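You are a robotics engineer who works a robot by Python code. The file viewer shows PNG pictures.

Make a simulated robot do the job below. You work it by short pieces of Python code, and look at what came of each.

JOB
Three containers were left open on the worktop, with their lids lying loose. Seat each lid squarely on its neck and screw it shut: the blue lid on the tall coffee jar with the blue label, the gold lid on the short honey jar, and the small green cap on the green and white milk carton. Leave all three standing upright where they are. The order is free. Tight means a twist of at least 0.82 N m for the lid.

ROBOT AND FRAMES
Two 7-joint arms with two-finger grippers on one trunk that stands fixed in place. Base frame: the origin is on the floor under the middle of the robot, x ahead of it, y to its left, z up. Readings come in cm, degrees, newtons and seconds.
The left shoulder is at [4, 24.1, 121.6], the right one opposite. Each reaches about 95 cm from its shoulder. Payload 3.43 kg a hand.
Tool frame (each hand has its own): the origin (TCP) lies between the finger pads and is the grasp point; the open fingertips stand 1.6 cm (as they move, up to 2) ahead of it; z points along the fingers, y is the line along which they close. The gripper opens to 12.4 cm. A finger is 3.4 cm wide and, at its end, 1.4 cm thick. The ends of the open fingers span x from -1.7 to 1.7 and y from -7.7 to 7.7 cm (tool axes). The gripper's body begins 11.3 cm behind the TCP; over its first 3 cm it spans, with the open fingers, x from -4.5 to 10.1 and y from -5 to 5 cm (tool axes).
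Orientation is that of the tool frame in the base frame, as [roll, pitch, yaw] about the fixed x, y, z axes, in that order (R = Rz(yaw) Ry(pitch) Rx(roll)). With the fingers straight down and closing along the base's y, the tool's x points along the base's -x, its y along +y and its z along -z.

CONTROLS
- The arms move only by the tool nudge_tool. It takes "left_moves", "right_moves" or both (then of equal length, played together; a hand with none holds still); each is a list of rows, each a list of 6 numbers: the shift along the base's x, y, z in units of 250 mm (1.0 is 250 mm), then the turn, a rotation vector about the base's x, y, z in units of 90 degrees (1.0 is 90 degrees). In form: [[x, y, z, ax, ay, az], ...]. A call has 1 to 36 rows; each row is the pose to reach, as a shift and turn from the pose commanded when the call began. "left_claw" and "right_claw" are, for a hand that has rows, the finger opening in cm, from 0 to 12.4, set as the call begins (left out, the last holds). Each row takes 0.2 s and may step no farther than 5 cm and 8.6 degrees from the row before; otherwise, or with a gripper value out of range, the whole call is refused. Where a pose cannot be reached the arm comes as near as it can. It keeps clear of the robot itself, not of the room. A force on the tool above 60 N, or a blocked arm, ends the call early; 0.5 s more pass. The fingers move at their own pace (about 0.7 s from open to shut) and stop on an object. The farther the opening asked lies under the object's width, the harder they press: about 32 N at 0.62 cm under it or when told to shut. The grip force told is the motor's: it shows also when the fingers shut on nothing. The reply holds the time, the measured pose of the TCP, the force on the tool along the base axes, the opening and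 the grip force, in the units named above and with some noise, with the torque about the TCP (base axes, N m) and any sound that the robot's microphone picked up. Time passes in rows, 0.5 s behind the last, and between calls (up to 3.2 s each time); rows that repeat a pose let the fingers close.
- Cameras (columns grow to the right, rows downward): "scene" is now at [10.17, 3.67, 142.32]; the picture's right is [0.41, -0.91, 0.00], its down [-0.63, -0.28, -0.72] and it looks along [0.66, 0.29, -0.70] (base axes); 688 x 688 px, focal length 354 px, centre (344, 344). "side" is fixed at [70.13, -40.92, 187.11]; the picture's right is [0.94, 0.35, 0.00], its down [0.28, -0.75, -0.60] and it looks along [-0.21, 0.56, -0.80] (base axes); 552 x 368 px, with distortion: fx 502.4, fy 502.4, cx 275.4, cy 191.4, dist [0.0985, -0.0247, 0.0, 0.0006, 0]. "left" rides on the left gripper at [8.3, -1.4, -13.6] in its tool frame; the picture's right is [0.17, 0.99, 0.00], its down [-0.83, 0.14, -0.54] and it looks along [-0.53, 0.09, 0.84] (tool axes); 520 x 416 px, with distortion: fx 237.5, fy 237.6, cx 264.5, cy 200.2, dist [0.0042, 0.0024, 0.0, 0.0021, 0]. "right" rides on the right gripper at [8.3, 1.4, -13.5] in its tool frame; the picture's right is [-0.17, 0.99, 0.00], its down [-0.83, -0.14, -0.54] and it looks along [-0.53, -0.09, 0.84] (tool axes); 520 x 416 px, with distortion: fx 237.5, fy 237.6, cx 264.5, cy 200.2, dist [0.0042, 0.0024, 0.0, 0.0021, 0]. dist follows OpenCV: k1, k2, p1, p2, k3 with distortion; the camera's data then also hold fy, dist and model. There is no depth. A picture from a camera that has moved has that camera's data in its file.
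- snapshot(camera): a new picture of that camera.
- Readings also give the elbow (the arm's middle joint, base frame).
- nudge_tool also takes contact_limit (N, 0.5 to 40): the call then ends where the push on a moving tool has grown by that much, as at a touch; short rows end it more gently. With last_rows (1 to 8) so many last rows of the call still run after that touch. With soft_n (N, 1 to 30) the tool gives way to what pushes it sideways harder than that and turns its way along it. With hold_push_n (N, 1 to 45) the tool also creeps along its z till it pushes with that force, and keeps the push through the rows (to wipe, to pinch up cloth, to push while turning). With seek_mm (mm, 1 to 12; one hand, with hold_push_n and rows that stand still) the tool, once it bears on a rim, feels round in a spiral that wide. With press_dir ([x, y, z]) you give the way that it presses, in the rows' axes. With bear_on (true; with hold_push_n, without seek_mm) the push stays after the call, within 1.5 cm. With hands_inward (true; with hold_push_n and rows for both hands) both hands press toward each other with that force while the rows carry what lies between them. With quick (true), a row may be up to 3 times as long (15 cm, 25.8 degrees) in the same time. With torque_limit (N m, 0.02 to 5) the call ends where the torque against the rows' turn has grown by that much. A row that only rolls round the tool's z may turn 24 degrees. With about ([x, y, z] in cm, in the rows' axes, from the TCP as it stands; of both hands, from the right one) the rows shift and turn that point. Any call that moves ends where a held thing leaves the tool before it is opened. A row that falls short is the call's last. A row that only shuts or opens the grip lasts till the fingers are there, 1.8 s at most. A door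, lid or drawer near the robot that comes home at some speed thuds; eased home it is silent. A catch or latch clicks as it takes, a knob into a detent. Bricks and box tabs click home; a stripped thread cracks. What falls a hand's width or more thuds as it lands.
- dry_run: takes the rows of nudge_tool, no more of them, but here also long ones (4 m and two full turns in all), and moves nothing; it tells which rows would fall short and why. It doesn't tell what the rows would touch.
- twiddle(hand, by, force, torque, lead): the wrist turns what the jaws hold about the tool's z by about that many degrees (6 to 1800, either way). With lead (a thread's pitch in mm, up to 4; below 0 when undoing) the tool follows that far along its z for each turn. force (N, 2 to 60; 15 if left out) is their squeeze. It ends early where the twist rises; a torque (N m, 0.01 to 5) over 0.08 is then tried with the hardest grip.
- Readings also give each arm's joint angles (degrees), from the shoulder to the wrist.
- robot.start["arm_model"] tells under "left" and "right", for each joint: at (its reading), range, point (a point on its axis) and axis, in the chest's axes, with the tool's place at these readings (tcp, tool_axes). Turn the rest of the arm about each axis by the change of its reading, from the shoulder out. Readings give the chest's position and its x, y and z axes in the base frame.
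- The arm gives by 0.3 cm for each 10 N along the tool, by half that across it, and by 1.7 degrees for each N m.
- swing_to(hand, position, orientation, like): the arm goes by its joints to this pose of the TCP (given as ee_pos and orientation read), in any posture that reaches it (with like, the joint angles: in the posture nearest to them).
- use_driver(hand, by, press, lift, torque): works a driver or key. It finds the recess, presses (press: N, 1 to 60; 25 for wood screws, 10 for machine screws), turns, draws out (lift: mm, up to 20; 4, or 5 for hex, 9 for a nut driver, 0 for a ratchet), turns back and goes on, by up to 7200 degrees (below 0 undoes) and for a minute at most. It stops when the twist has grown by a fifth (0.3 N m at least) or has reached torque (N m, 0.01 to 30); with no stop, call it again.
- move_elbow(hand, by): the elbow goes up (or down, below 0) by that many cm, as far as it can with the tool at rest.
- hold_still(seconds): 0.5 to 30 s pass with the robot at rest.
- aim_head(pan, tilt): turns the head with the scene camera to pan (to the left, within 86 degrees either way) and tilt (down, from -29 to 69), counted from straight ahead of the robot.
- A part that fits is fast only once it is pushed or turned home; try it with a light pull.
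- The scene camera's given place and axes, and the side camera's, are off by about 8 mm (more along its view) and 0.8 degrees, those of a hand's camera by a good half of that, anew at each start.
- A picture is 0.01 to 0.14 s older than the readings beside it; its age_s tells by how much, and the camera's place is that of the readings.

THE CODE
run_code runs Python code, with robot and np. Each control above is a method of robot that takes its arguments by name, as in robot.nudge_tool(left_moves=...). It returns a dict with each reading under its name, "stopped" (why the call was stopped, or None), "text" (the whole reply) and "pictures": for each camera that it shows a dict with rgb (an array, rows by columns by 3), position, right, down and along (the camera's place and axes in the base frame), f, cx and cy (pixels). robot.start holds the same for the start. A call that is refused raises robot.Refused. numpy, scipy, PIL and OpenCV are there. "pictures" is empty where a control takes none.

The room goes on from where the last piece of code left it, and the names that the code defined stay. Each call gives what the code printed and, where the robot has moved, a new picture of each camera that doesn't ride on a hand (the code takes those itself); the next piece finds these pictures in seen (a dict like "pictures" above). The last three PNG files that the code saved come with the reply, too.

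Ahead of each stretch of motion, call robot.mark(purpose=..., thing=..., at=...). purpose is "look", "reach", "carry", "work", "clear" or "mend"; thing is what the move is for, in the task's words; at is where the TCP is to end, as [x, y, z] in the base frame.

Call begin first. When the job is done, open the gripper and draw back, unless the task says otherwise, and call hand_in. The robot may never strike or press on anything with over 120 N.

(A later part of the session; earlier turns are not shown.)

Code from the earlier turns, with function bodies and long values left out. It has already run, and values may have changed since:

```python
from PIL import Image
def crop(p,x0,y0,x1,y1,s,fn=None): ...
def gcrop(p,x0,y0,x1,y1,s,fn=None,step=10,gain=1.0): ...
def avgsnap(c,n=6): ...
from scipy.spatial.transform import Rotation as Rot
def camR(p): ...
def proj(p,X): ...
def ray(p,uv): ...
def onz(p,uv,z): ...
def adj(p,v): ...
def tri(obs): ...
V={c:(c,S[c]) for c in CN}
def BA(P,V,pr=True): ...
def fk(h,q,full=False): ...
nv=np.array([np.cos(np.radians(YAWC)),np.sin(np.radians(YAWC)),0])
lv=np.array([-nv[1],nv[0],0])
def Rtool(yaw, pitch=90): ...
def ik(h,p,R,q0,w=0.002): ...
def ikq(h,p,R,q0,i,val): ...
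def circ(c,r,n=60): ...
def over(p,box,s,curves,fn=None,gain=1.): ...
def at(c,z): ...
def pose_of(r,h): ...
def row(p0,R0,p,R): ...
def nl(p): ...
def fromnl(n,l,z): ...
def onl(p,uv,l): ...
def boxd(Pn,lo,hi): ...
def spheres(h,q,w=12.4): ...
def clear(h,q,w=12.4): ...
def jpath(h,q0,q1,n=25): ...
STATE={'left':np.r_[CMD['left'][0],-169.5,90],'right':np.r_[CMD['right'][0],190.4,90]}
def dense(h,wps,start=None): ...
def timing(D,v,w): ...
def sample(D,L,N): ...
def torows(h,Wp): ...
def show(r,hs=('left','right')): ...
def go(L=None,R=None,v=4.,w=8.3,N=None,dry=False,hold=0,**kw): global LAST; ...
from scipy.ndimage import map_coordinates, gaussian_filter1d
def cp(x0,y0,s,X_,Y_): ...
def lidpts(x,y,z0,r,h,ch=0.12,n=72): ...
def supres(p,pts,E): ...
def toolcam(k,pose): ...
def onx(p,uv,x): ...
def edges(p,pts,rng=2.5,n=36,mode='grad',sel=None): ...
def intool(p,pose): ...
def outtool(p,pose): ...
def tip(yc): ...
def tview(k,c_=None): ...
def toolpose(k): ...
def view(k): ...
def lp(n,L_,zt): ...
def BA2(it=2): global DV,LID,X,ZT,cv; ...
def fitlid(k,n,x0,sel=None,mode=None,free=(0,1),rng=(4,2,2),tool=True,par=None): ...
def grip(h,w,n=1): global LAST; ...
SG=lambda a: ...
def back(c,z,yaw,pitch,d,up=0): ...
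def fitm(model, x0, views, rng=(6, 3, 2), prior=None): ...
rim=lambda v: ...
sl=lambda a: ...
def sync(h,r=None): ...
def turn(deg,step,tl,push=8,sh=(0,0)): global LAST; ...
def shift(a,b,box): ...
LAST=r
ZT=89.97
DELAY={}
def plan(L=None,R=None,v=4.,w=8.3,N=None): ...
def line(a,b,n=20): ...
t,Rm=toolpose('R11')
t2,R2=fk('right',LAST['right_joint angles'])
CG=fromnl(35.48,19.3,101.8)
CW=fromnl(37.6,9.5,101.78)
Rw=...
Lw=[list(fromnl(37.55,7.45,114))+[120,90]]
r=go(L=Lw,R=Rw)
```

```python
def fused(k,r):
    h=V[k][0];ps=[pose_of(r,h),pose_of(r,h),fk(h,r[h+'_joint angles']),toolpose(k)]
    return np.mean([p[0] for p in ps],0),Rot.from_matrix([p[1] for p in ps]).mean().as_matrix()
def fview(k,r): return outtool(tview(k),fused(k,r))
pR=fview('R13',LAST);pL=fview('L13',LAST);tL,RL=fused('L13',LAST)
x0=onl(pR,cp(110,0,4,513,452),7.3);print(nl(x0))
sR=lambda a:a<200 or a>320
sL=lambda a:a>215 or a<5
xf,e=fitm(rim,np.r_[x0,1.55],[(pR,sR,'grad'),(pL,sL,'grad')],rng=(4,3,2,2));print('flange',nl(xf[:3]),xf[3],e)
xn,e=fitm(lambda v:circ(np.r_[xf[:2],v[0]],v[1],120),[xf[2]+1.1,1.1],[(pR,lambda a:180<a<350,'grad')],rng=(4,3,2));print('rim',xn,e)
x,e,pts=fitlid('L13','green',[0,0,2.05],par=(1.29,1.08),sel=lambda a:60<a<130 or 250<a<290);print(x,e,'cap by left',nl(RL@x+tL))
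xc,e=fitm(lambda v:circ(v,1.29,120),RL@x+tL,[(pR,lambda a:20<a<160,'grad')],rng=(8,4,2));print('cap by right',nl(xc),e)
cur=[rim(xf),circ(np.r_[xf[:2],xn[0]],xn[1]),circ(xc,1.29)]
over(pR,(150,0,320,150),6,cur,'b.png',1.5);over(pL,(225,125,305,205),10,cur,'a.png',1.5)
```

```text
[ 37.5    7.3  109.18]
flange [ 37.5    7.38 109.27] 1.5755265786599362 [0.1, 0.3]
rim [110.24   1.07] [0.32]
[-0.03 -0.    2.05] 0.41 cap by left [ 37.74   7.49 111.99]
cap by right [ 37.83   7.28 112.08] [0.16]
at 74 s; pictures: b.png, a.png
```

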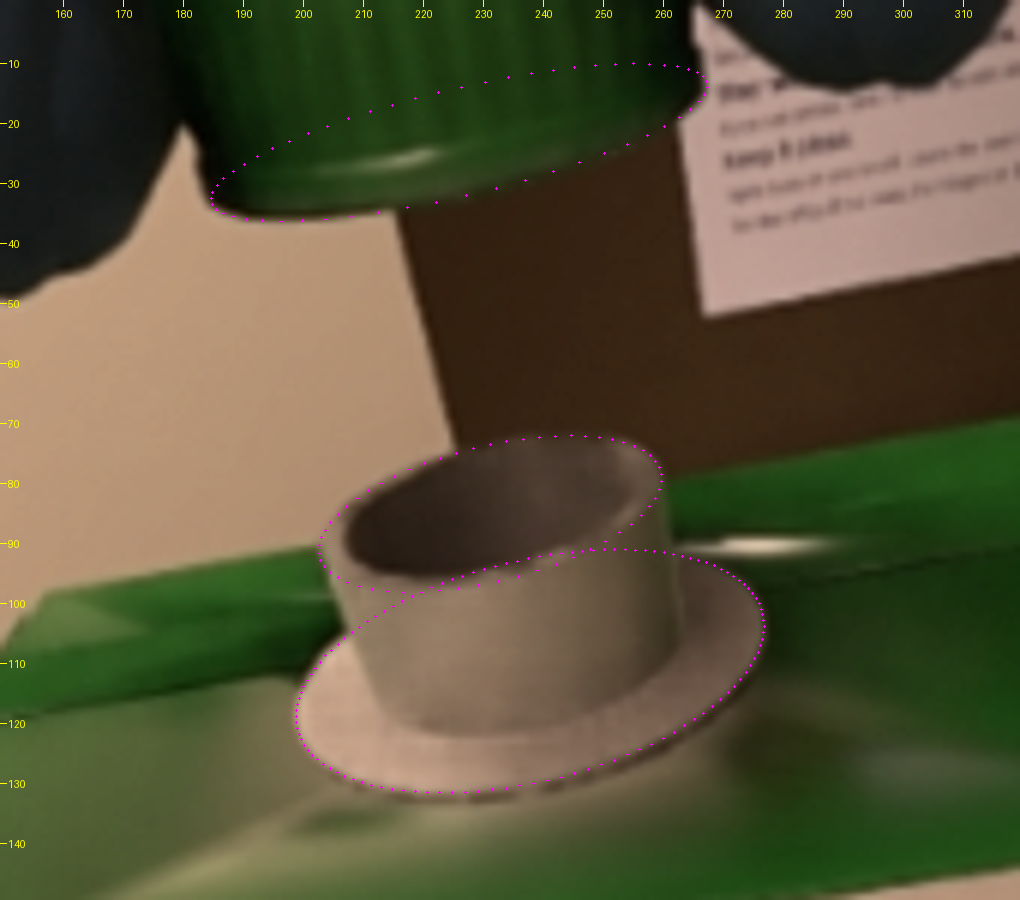

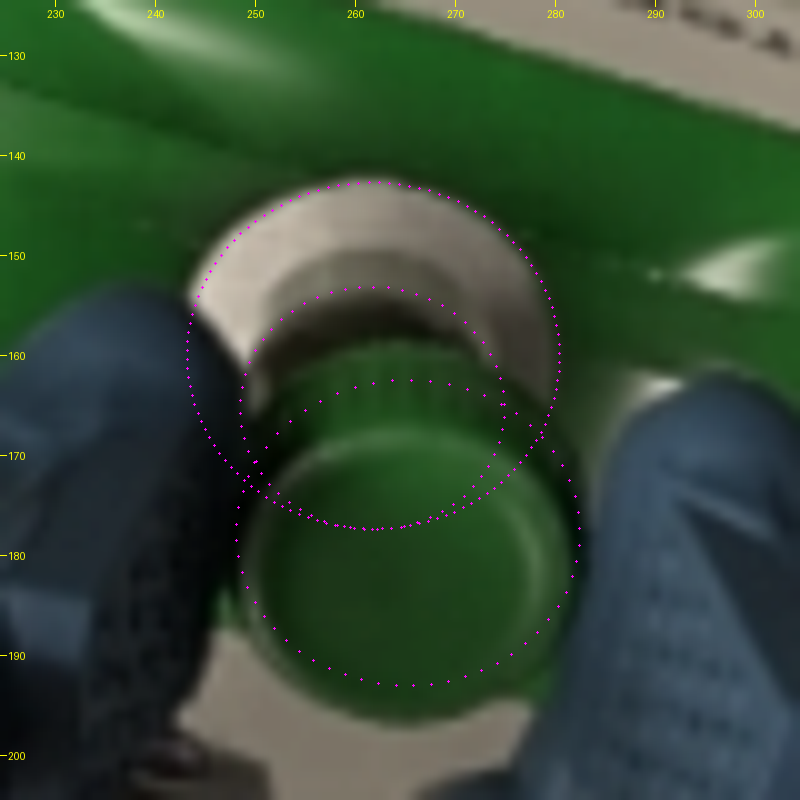

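```python
capm=lambda v:lidpts(v[0],v[1],v[2],v[3],1.08,.12,120)
xc,e=fitm(capm,np.r_[RL@x+tL,1.31],[(pR,lambda a:20<a<150,'grad'),(pL,lambda a:60<a<130 or 250<a<320,'grad')],rng=(5,3,2,1.5));print('cap',nl(xc[:3]),xc[3],e)
dxy=xf[:2]-xc[:2];print(dxy)
assert np.linalg.norm(dxy)<.6
robot.mark(purpose='carry',thing='green cap',at=[float(xf[0]),float(xf[1]),111.7])
s=STATE['left']
r=go(L=[[s[0]+dxy[0],s[1]+dxy[1],112.55,120,90]],R=[list(fromnl(37.6,9.5,101.6))+[113.3,15]],N=3)
def meas_green(tag):
    global xf,xc,pR,pL
    V['L'+tag]=('left',avgsnap('left'));V['R'+tag]=('right',avgsnap('right'))
    pR=fview('R'+tag,LAST);pL=fview('L'+tag,LAST);tL,RL=fused('L'+tag,LAST)
    xf,e=fitm(lambda v:circ(v,1.575,120),xf[:3],[(pR,lambda a:a<180 or a>350,'grad'),(pL,lambda a:240<a<325,'grad')],rng=(3,2,2));print('flange',nl(xf[:3]),e)
    xc,e=fitm(capm,np.r_[RL@np.array([-.03,0,2.05])+tL,1.32],[(pR,lambda a:25<a<140 or 225<a<300,'grad'),(pL,lambda a:60<a<130 or 250<a<310,'grad')],rng=(4,2,1.5));print('cap',nl(xc[:3]),xc[3],e)
    cur=[circ(xf,1.575),capm(xc)[::2]]
    over(pR,(150,0,320,150),6,cur,'b.png',1.5);over(pL,(225,125,305,205),10,cur,'a.png',1.5)
meas_green('14')
```

```text
cap [ 37.79   7.53 112.03] 1.318859924540653 [0.12, 0.28]
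[-0.21 -0.25]
t 74.8 stopped: None
  left [31.71, 21.24, 112.57] [-180.0, 0.1, 119.7] F [0.8, 0.6, -0.4] T [-0.02, 0.01, 0.01] w 2.68 g 31.8 
     q [120.7, 57.6, -91.6, 136.4, -99.6, 116.1, 160.9] el [23.04, 53.4, 132.73]
  right [31.04, 23.03, 101.56] [-179.3, -75.2, 111.6] F [-1.0, 1.0, -3.7] T [0.04, 0.03, -0.04] w 9.59 g 31.9 
     q [73.3, 17.4, -94.4, 108.3, -55.3, 26.4, -69.3] el [38.07, -32.02, 111.33]
  + left joints allow a turn about the tool's z of [330.0, -10.0]
  + right joints allow a turn about the tool's z of [350.0, -110.0]
flange [ 37.54   7.37 109.2 ] [0.23, 0.05]
cap [ 37.44   7.35 110.59] 1.2667265518228819 [0.24, 0.65]
at 75 s; pictures: scene, side, b.png, a.png
```

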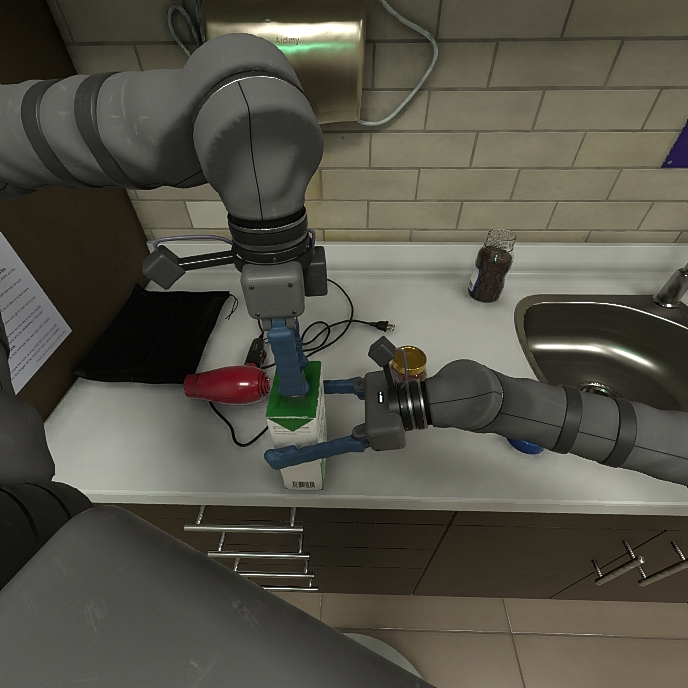

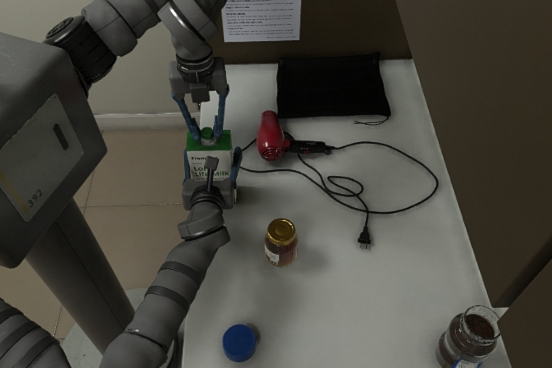

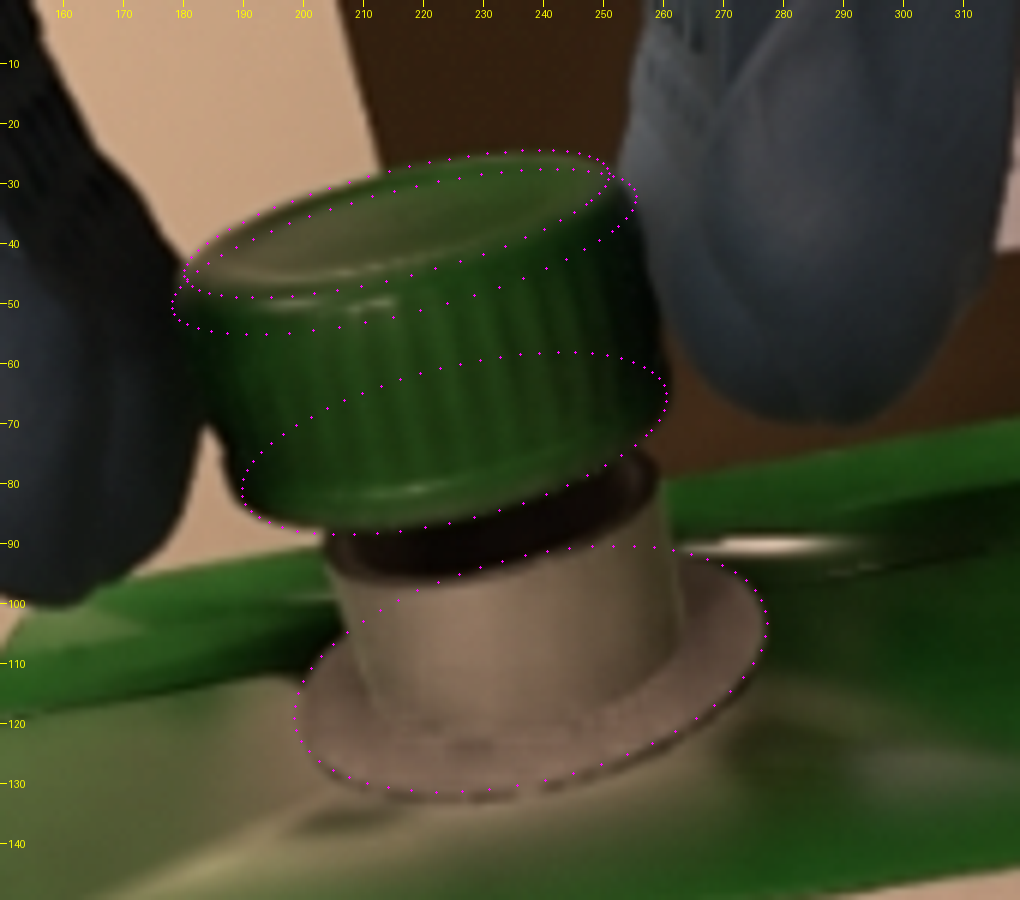

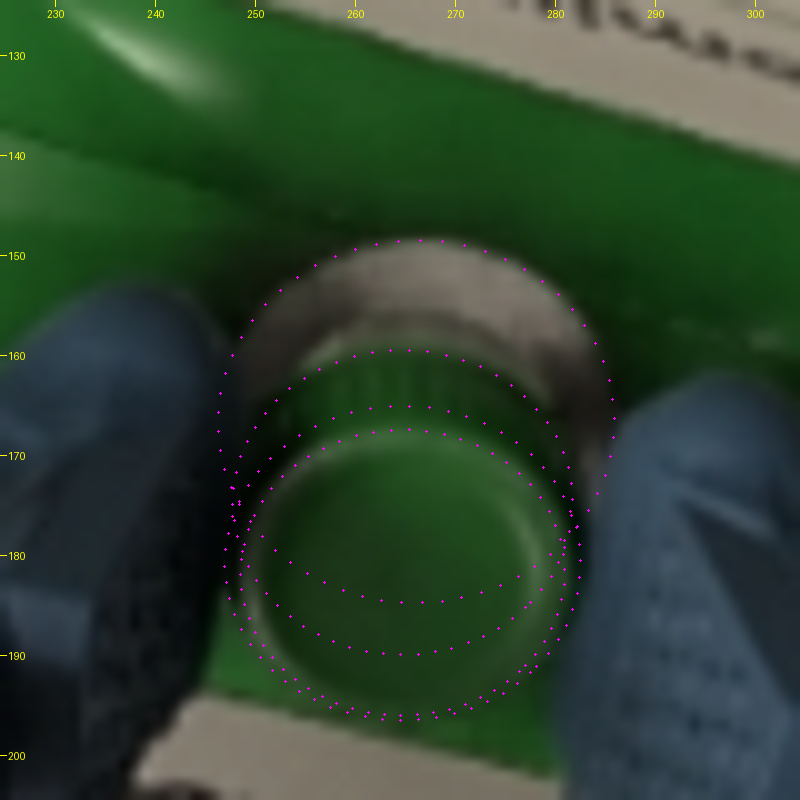

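```python
s=STATE['left'].copy();d=.09*nv+.04*lv
r=go(L=[[s[0]+d[0],s[1]+d[1],112.45,120,90],[s[0]+d[0],s[1]+d[1],111.3,120,90]],N=7,contact_limit=5)
print(nl(np.array(r['left_ee_pos'])))
meas_green('15')
```

```text
t 76.6 stopped: stopped in row 7 (left hand): the force on the tool changed by as much as was asked; the commanded pose now lies on the row's line, as far along as the tool got
  left [31.85, 21.27, 111.73] [179.9, 0.2, 119.6] F [0.2, 0.6, -0.5] T [0.06, -0.06, -0.03] w 2.68 g 31.9 
     q [120.9, 57.7, -93.4, 137.2, -100.0, 114.3, 161.7] el [23.14, 53.43, 132.87]
  right [31.06, 23.03, 101.57] [-178.9, -75.2, 111.1] F [-0.7, 0.1, -7.9] T [0.04, 0.05, -0.03] w 9.59 g 31.2 
     q [73.4, 17.3, -94.5, 108.2, -55.3, 26.4, -69.2] el [38.3, -32.2, 111.18]
  + left joints allow a turn about the tool's z of [330.0, -10.0]
  + stopped in row 7 (left hand) the force on the tool changed by as much as was asked; the commanded pose now lies on the row's line, as far along as the tool got
[ 37.59   7.33 111.73]
flange [ 37.57   7.34 109.15] [0.89, 0.1]
cap [ 37.58   7.38 109.69] 1.2696097511134234 [0.2, 0.84]
at 77 s; pictures: scene, side, b.png, a.png
```

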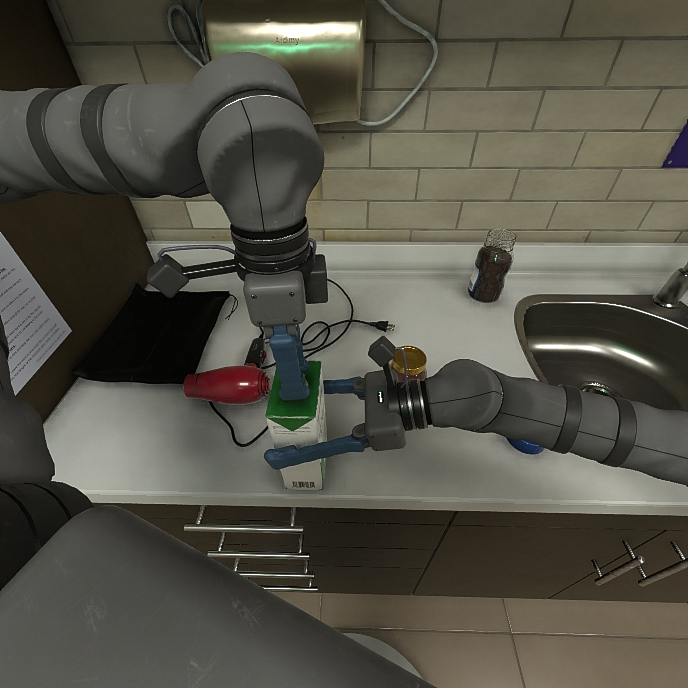

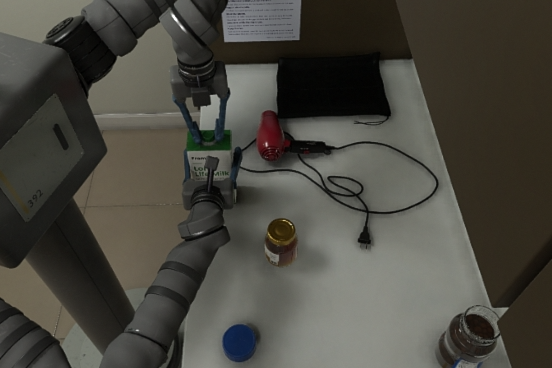

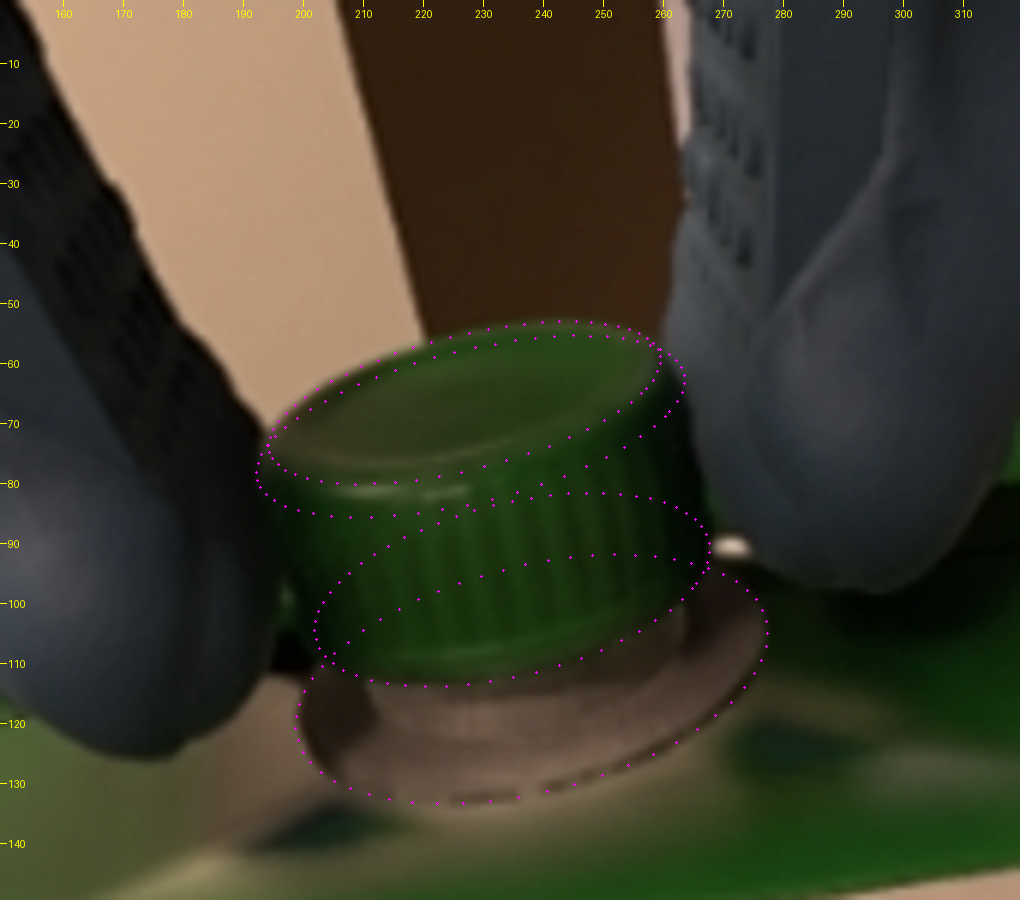

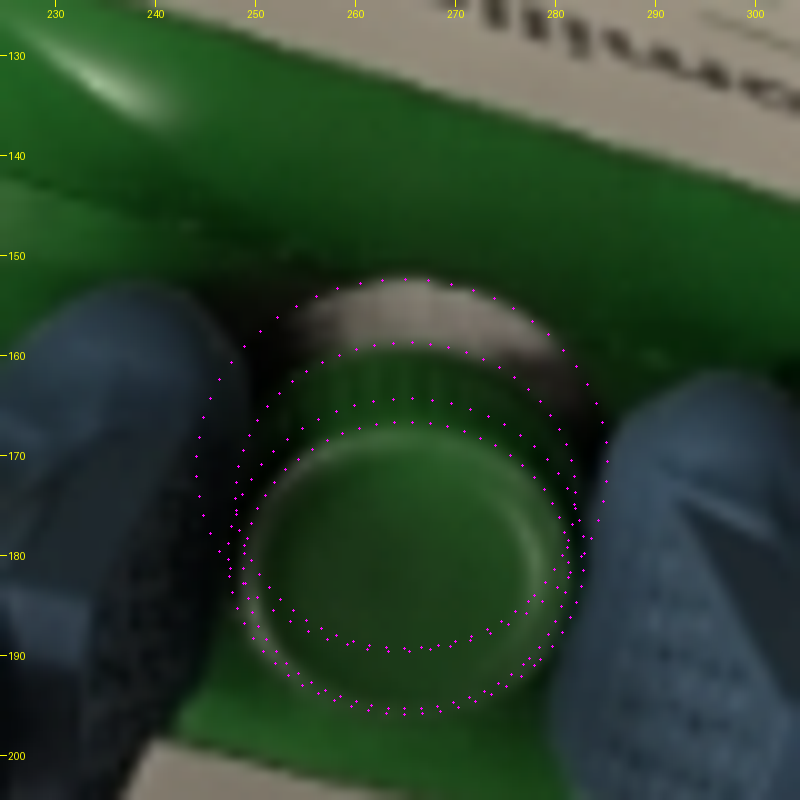

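```python
robot.mark(purpose='work',thing='green cap',at=[31.85,21.3,111.4])
sync('left')
r=turn(240,8,0.2,push=6)
V['L16']=('left',avgsnap('left'));V['R16']=('right',avgsnap('right'))
gcrop(V['R16'][1],150,0,320,150,6,'b.png',gain=1.8);gcrop(V['L16'][1],225,125,305,205,10,'a.png',gain=1.8)
```

```text
t 83.2 stopped: None
  left [31.74, 21.22, 111.47] [179.5, 0.1, -120.4] F [-0.1, 4.5, 5.9] T [0.25, 0.24, 0.0] w 2.68 g 31.7 
     q [123.7, 57.2, -97.3, 136.9, -98.4, 112.1, -78.2] el [23.2, 53.11, 133.69]
  right [31.05, 23.0, 101.58] [-179.6, -75.3, 111.4] F [-0.3, -2.2, -7.5] T [0.37, 0.03, -0.1] w 9.59 g 32.2 
     q [73.3, 17.5, -94.5, 108.6, -55.4, 25.8, -69.0] el [38.39, -32.14, 111.13]
  + left joints allow a turn about the tool's z of [90.0, -250.0]
[  31.74   21.22  111.47 -120.4    90.1 ]
at 83 s; pictures: scene, side, b.png, a.png
```

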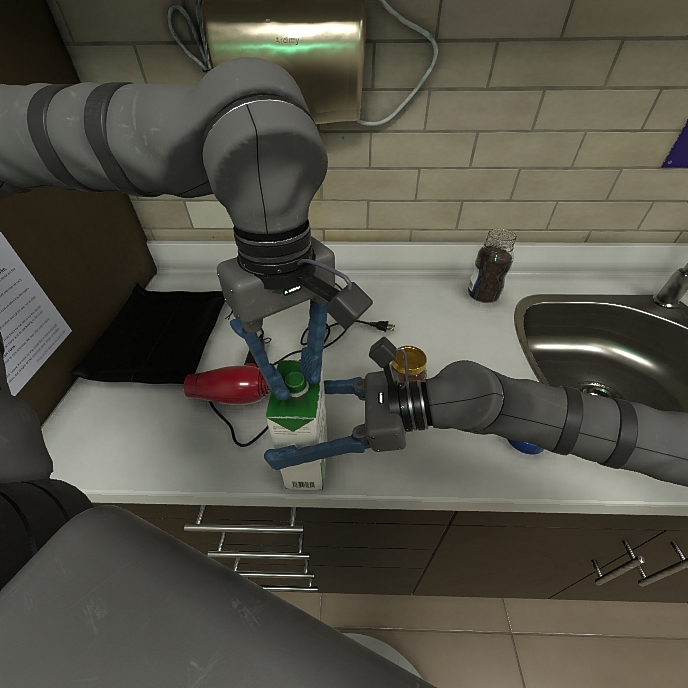

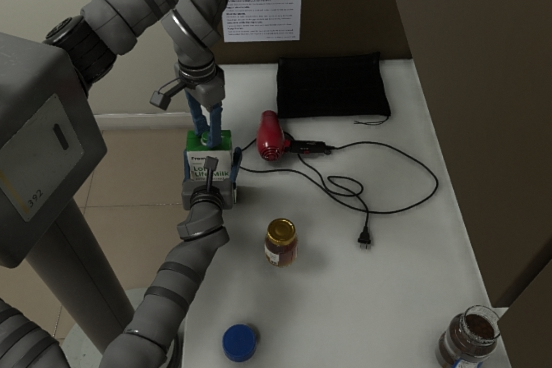

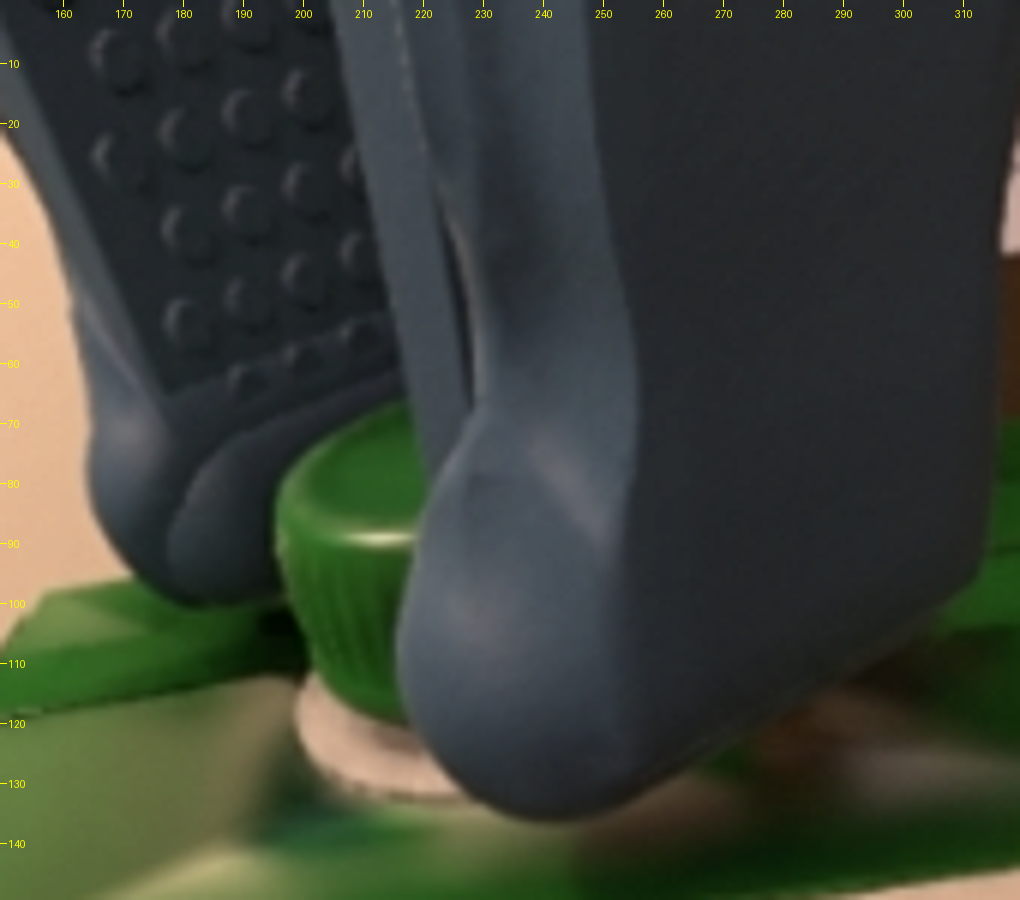

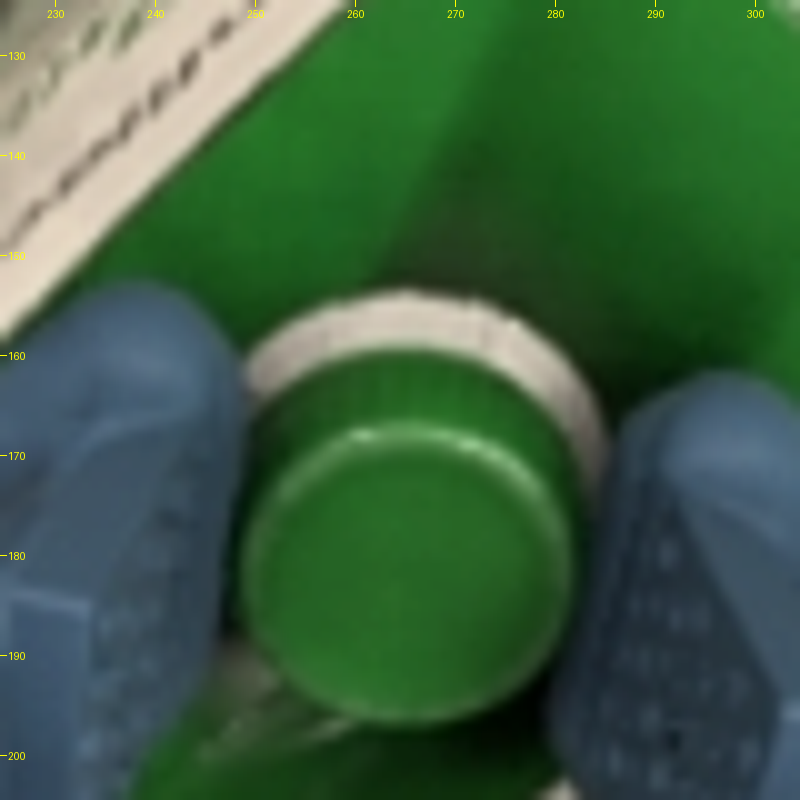

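```python
r=turn(86,4,0.18,push=4,sh=(0,.1))
V['L17']=('left',avgsnap('left'));V['R17']=('right',avgsnap('right'))
gcrop(V['R17'][1],150,0,320,150,6,'b.png',gain=1.8);gcrop(V['L17'][1],225,125,305,205,10,'a.png',gain=1.8)
```

```text
t 84.6 stopped: stopped in row 5 (left hand): the torque grew by the amount asked; the commanded pose is now the measured one
  left [31.79, 21.5, 111.37] [179.4, -0.2, -132.9] F [0.4, 0.8, 1.2] T [0.09, 0.09, -0.25] w 2.68 g 32.4 
     q [123.7, 57.4, -97.4, 137.0, -98.5, 112.2, -90.8] el [22.77, 53.23, 133.57]
  right [31.02, 23.05, 101.56] [-179.3, -74.8, 111.7] F [0.0, -1.3, -7.5] T [0.19, 0.08, 0.28] w 9.59 g 31.8 
     q [73.8, 17.3, -94.7, 108.4, -55.5, 26.2, -68.7] el [38.46, -32.14, 111.27]
  + left joints allow a turn about the tool's z of [80.0, -260.0]
  + stopped in row 5 (left hand) the torque grew by the amount asked; the commanded pose is now the measured one
[  31.79   21.5   111.37 -132.9    89.8 ]
at 85 s; pictures: scene, side, b.png, a.png
```

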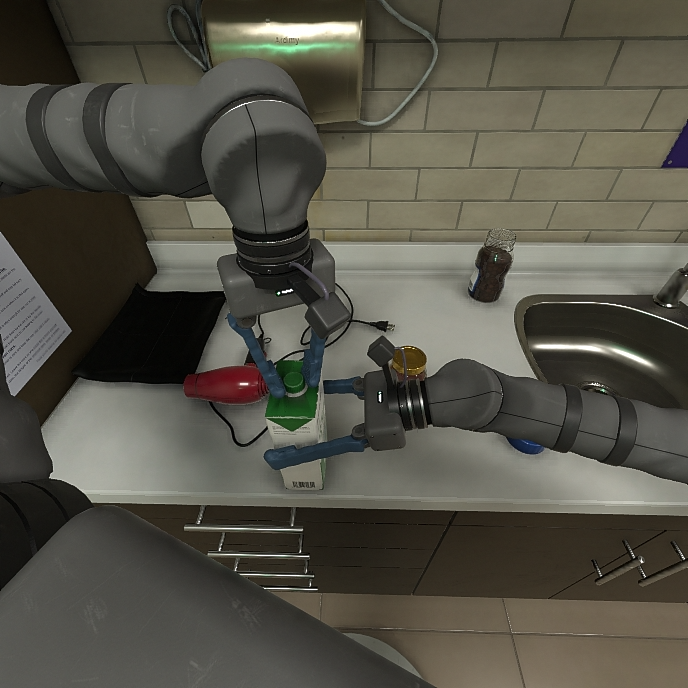

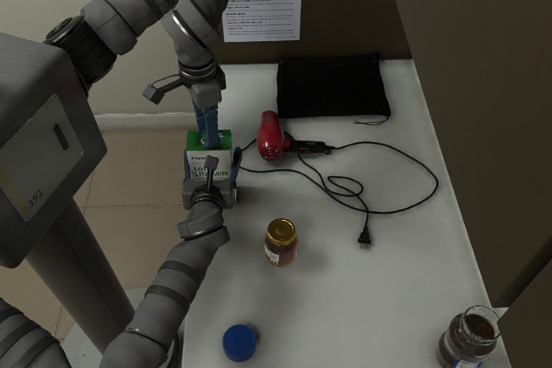

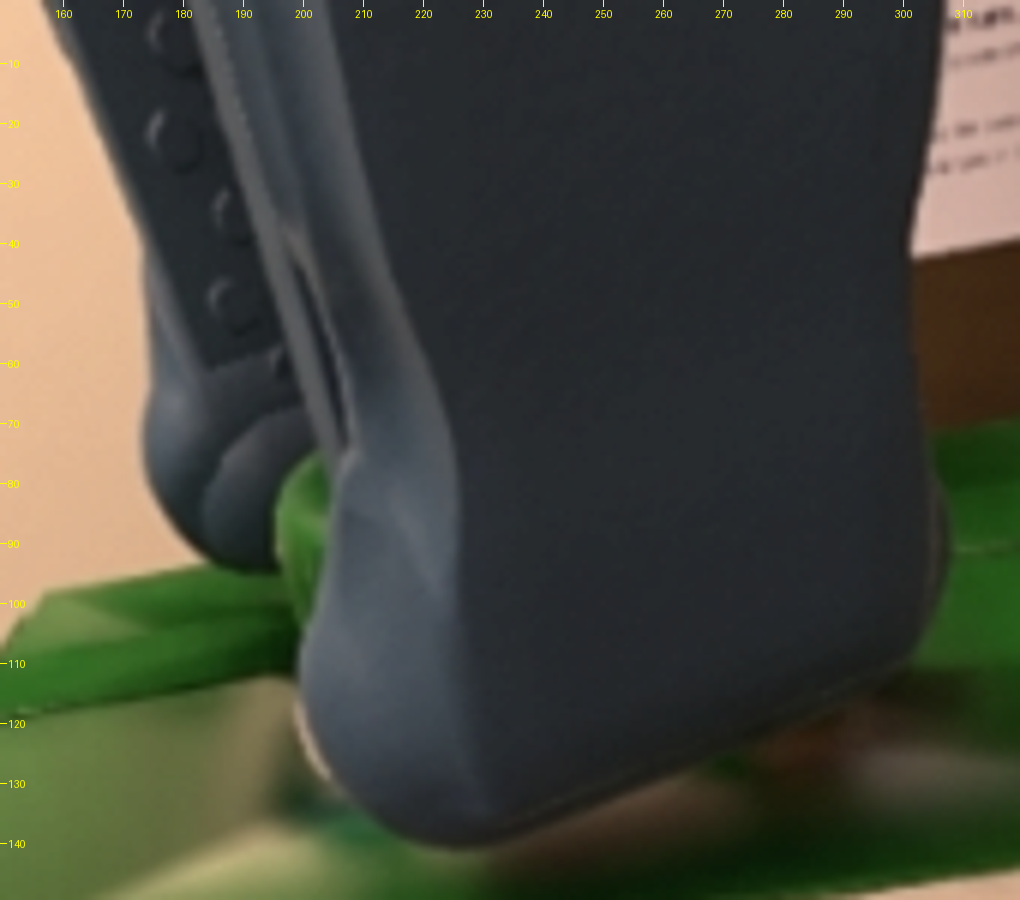

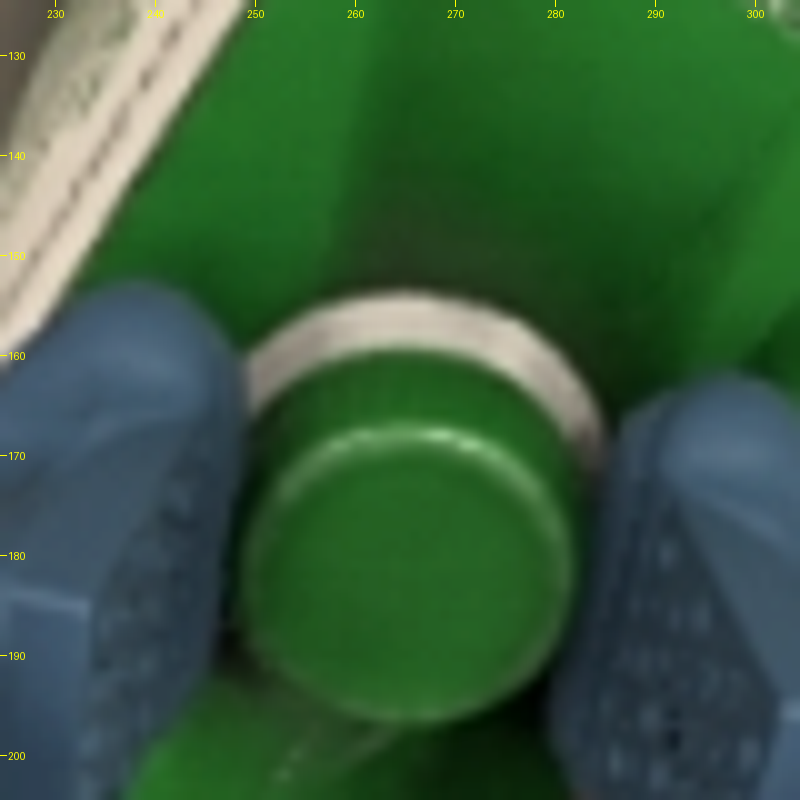

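```python
r=turn(7,1.4,1.25,push=None)
```

```text
t 86.1 stopped: None
  left [31.82, 21.52, 111.38] [179.6, -0.2, -138.3] F [0.5, -1.4, -2.6] T [0.09, 0.07, 0.39] w 2.68 g 31.8 
     q [123.8, 57.6, -97.4, 137.1, -98.5, 112.1, -96.3] el [22.61, 53.31, 133.85]
  right [31.09, 23.05, 101.56] [-179.4, -74.7, 110.6] F [0.1, 1.3, -5.8] T [-0.11, -0.07, -0.36] w 9.59 g 31.8 
     q [74.7, 17.4, -95.7, 109.2, -55.7, 23.9, -66.7] el [38.33, -32.07, 111.85]
  + left joints allow a turn about the tool's z of [70.0, -270.0]
[  31.82   21.52  111.38 -138.3    89.8 ]
at 86 s; pictures: scene, side
```

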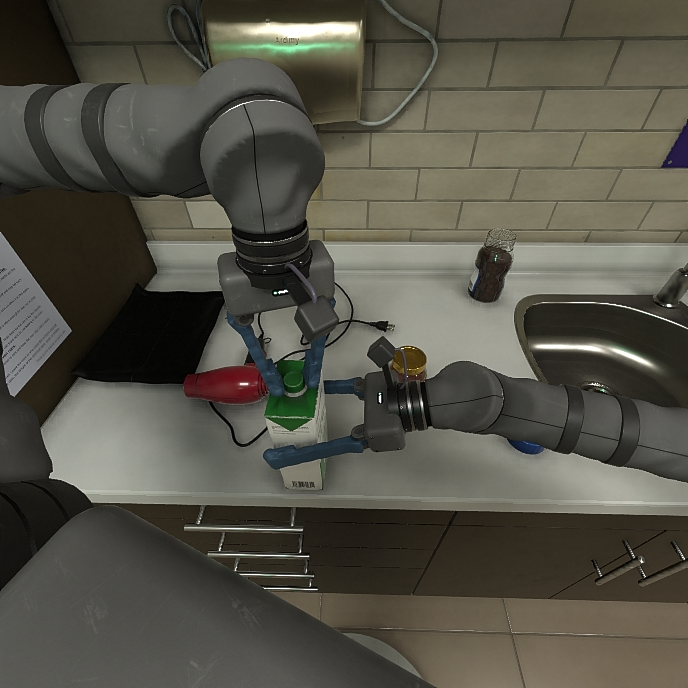

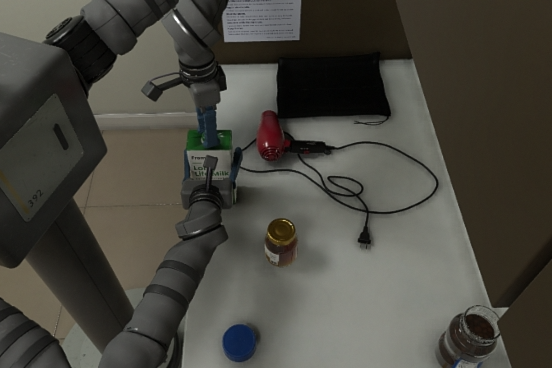

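```python
def ribs(k):
    p=tview(k);a=np.radians(np.arange(-50,50.1,.5));g=p['rgb'][:,:,1].astype(float);out=[]
    for z in np.linspace(1.35,1.8,6):
        uv=proj(p,np.c_[-.03+1.29*np.cos(a),1.29*np.sin(a),np.full(len(a),z)]);out.append(map_coordinates(g,[uv[:,1],uv[:,0]],order=3))
    o=np.mean(out,0);o=o-gaussian_filter1d(o,12);w=np.hanning(len(a))
    F={n:(o*w*np.exp(-1j*n*a)).sum()/w.sum() for n in range(24,64,2)}
    return {n:(round(abs(F[n]),2),round(np.degrees(np.angle(F[n])))) for n in sorted(F,key=lambda n:-abs(F[n]))[:3]}
V['L18']=('left',avgsnap('left',12))
for k in['L12','L13','L14','L15','L16','L17','L18']: print(k,ribs(k))
r=turn(12,2,0.65,push=None)
V['L19']=('left',avgsnap('left',12));print(ribs('L19'))
im=Image.new('RGB',(1200,500))
for i,k in enumerate(['L18','L19']): im.paste(gcrop(V[k][1],235,150,295,200,10,gain=2),(600*i,0))
im.save('a.png')
```

```text
L12 {34: (np.float64(0.93), -31), 36: (np.float64(0.91), -14), 32: (np.float64(0.8), -45)}
L13 {34: (np.float64(0.68), -34), 32: (np.float64(0.64), -54), 36: (np.float64(0.6), -12)}
L14 {34: (np.float64(0.65), -30), 36: (np.float64(0.62), -9), 32: (np.float64(0.58), -51)}
L15 {34: (np.float64(0.65), -30), 36: (np.float64(0.61), -8), 32: (np.float64(0.57), -49)}
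L16 {34: (np.float64(0.42), 156), 36: (np.float64(0.36), 157), 32: (np.float64(0.35), 155)}
L17 {34: (np.float64(0.19), 130), 36: (np.float64(0.19), 144), 32: (np.float64(0.12), 102)}
L18 {30: (np.float64(0.2), 75), 32: (np.float64(0.2), 86), 28: (np.float64(0.16), 79)}
t 87.8 stopped: None
  left [31.61, 21.32, 111.39] [179.4, 0.0, -150.9] F [2.4, 0.4, 0.0] T [0.12, 0.0, 0.52] w 2.68 g 31.8 
     q [124.0, 57.3, -97.5, 137.2, -98.5, 112.0, -108.4] el [22.94, 53.32, 133.59]
  right [31.09, 23.01, 101.56] [-179.7, -74.8, 110.7] F [-1.9, 0.6, -5.6] T [-0.04, -0.04, -0.55] w 9.59 g 31.9 
     q [74.6, 17.6, -95.9, 109.5, -55.8, 23.3, -66.3] el [38.63, -32.39, 111.73]
  + left joints allow a turn about the tool's z of [60.0, -280.0]
[  31.61   21.32  111.39 -150.9    90.  ]
{30: (np.float64(0.15), -33), 28: (np.float64(0.11), -31), 32: (np.float64(0.11), -38)}
at 88 s; pictures: scene, side, a.png
```

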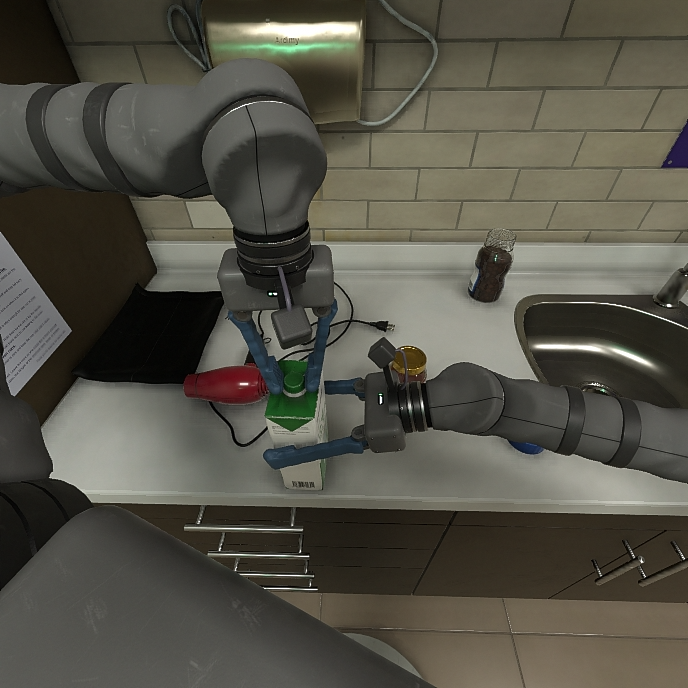

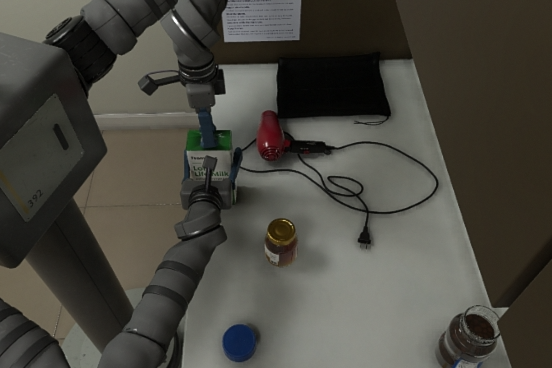

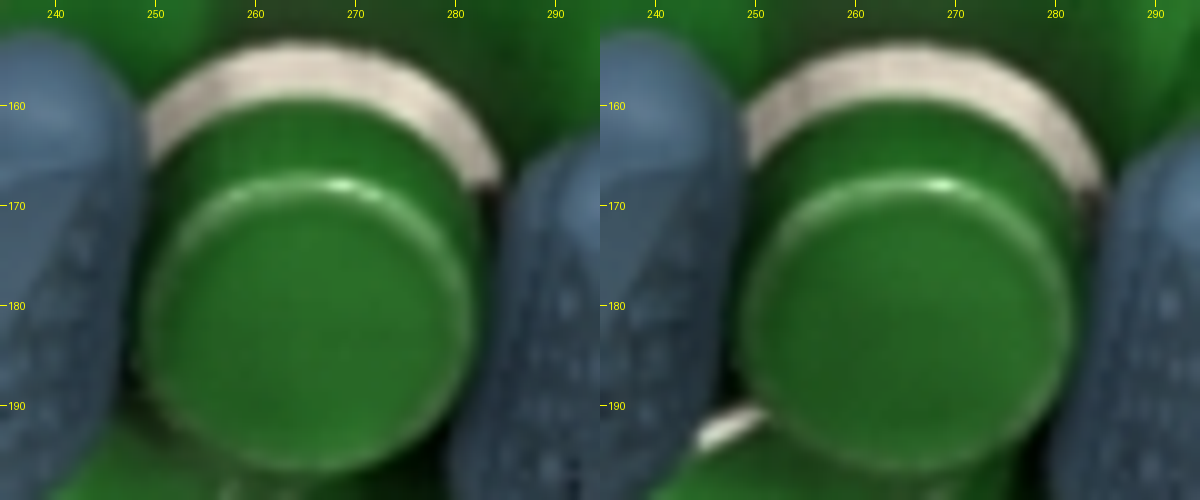

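```python
r=turn(12,2,0.5,push=None,sh=(.04,0))
V['L20']=('left',avgsnap('left',12));print(ribs('L20'));V['R20']=('right',avgsnap('right'))
gcrop(V['R20'][1],150,0,320,150,6,'b.png',gain=1.8);gcrop(V['L20'][1],225,125,305,205,10,'a.png',gain=1.8)
```

```text
t 89.7 stopped: None
  left [31.81, 21.48, 111.45] [-179.9, 0.1, -162.4] F [2.2, -2.1, -0.2] T [-0.08, -0.03, 0.69] w 2.69 g 31.9 
     q [124.1, 57.9, -97.5, 137.5, -98.6, 111.4, -119.9] el [22.63, 53.44, 133.55]
  right [31.09, 23.06, 101.56] [-179.5, -74.6, 110.2] F [-1.6, 1.4, -4.9] T [-0.04, -0.02, -0.71] w 9.59 g 31.7 
     q [74.9, 17.6, -96.2, 109.7, -55.9, 22.7, -65.7] el [38.67, -32.08, 111.78]
  + left joints allow a turn about the tool's z of [50.0, -310.0]
[  31.81   21.48  111.45 -162.4    90.1 ]
{30: (np.float64(0.25), -76), 28: (np.float64(0.21), -84), 32: (np.float64(0.2), -74)}
at 90 s; pictures: scene, side, b.png, a.png
```

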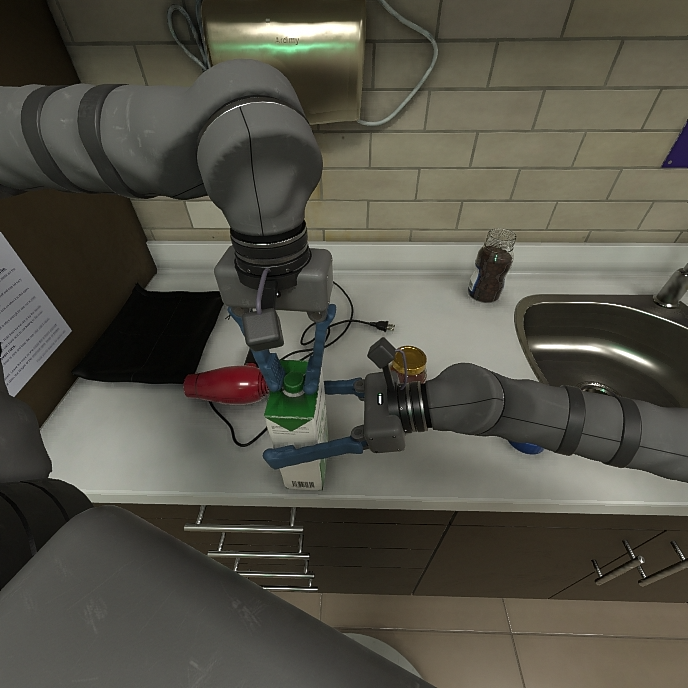

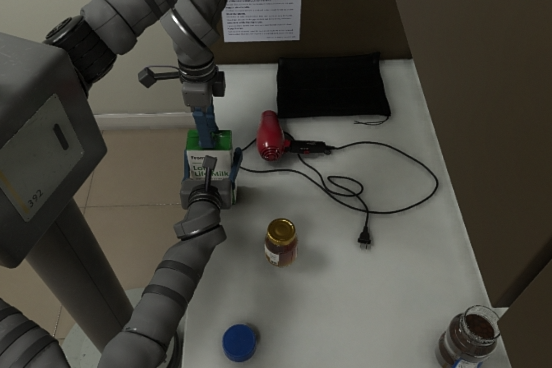

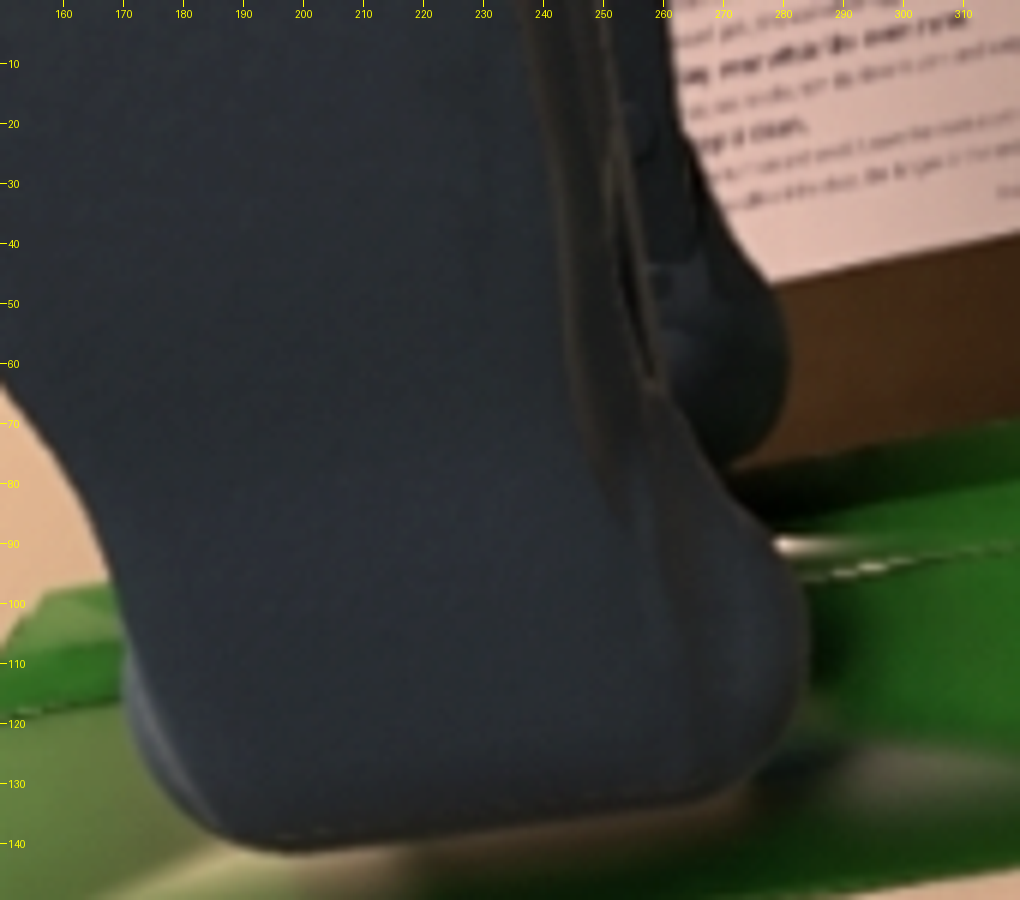

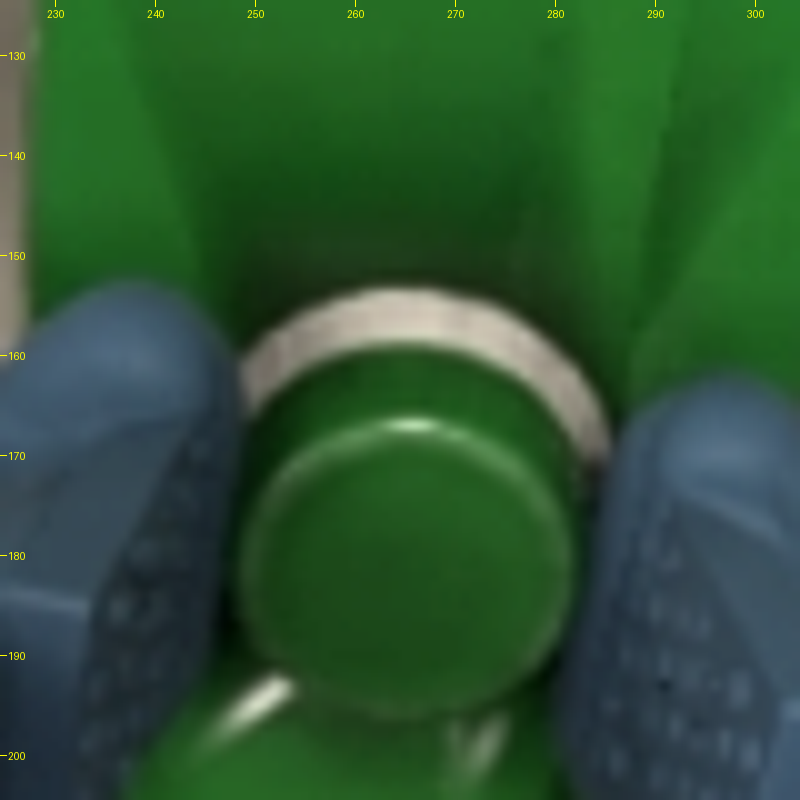

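```python
r=turn(15,2,0.45,push=None,sh=(.03,-.03))
V['L21']=('left',avgsnap('left',12));print(ribs('L21'));V['R21']=('right',avgsnap('right'))
gcrop(V['R21'][1],150,0,320,150,6,'b.png',gain=1.8);gcrop(V['L21'][1],225,125,305,205,10,'a.png',gain=1.8)
```

```text
t 91.7 stopped: None
  left [31.82, 21.35, 111.4] [180.0, 0.0, -177.1] F [1.5, -1.3, -4.2] T [0.02, 0.01, 0.77] w 2.67 g 31.8 
     q [124.1, 57.7, -97.7, 137.4, -98.4, 111.2, -134.5] el [22.51, 53.31, 133.61]
  right [31.11, 23.0, 101.63] [-180.0, -74.8, 110.4] F [-2.6, 1.1, -5.3] T [0.02, -0.08, -0.81] w 9.59 g 31.7 
     q [74.9, 17.7, -96.2, 109.8, -55.9, 22.4, -65.6] el [38.46, -32.52, 112.13]
  + left joints allow a turn about the tool's z of [30.0, -310.0]
[  31.82   21.35  111.4  -177.1    90.  ]
{32: (np.float64(0.23), 51), 34: (np.float64(0.21), 71), 30: (np.float64(0.19), 43)}
at 92 s; pictures: scene, side, b.png, a.png
```

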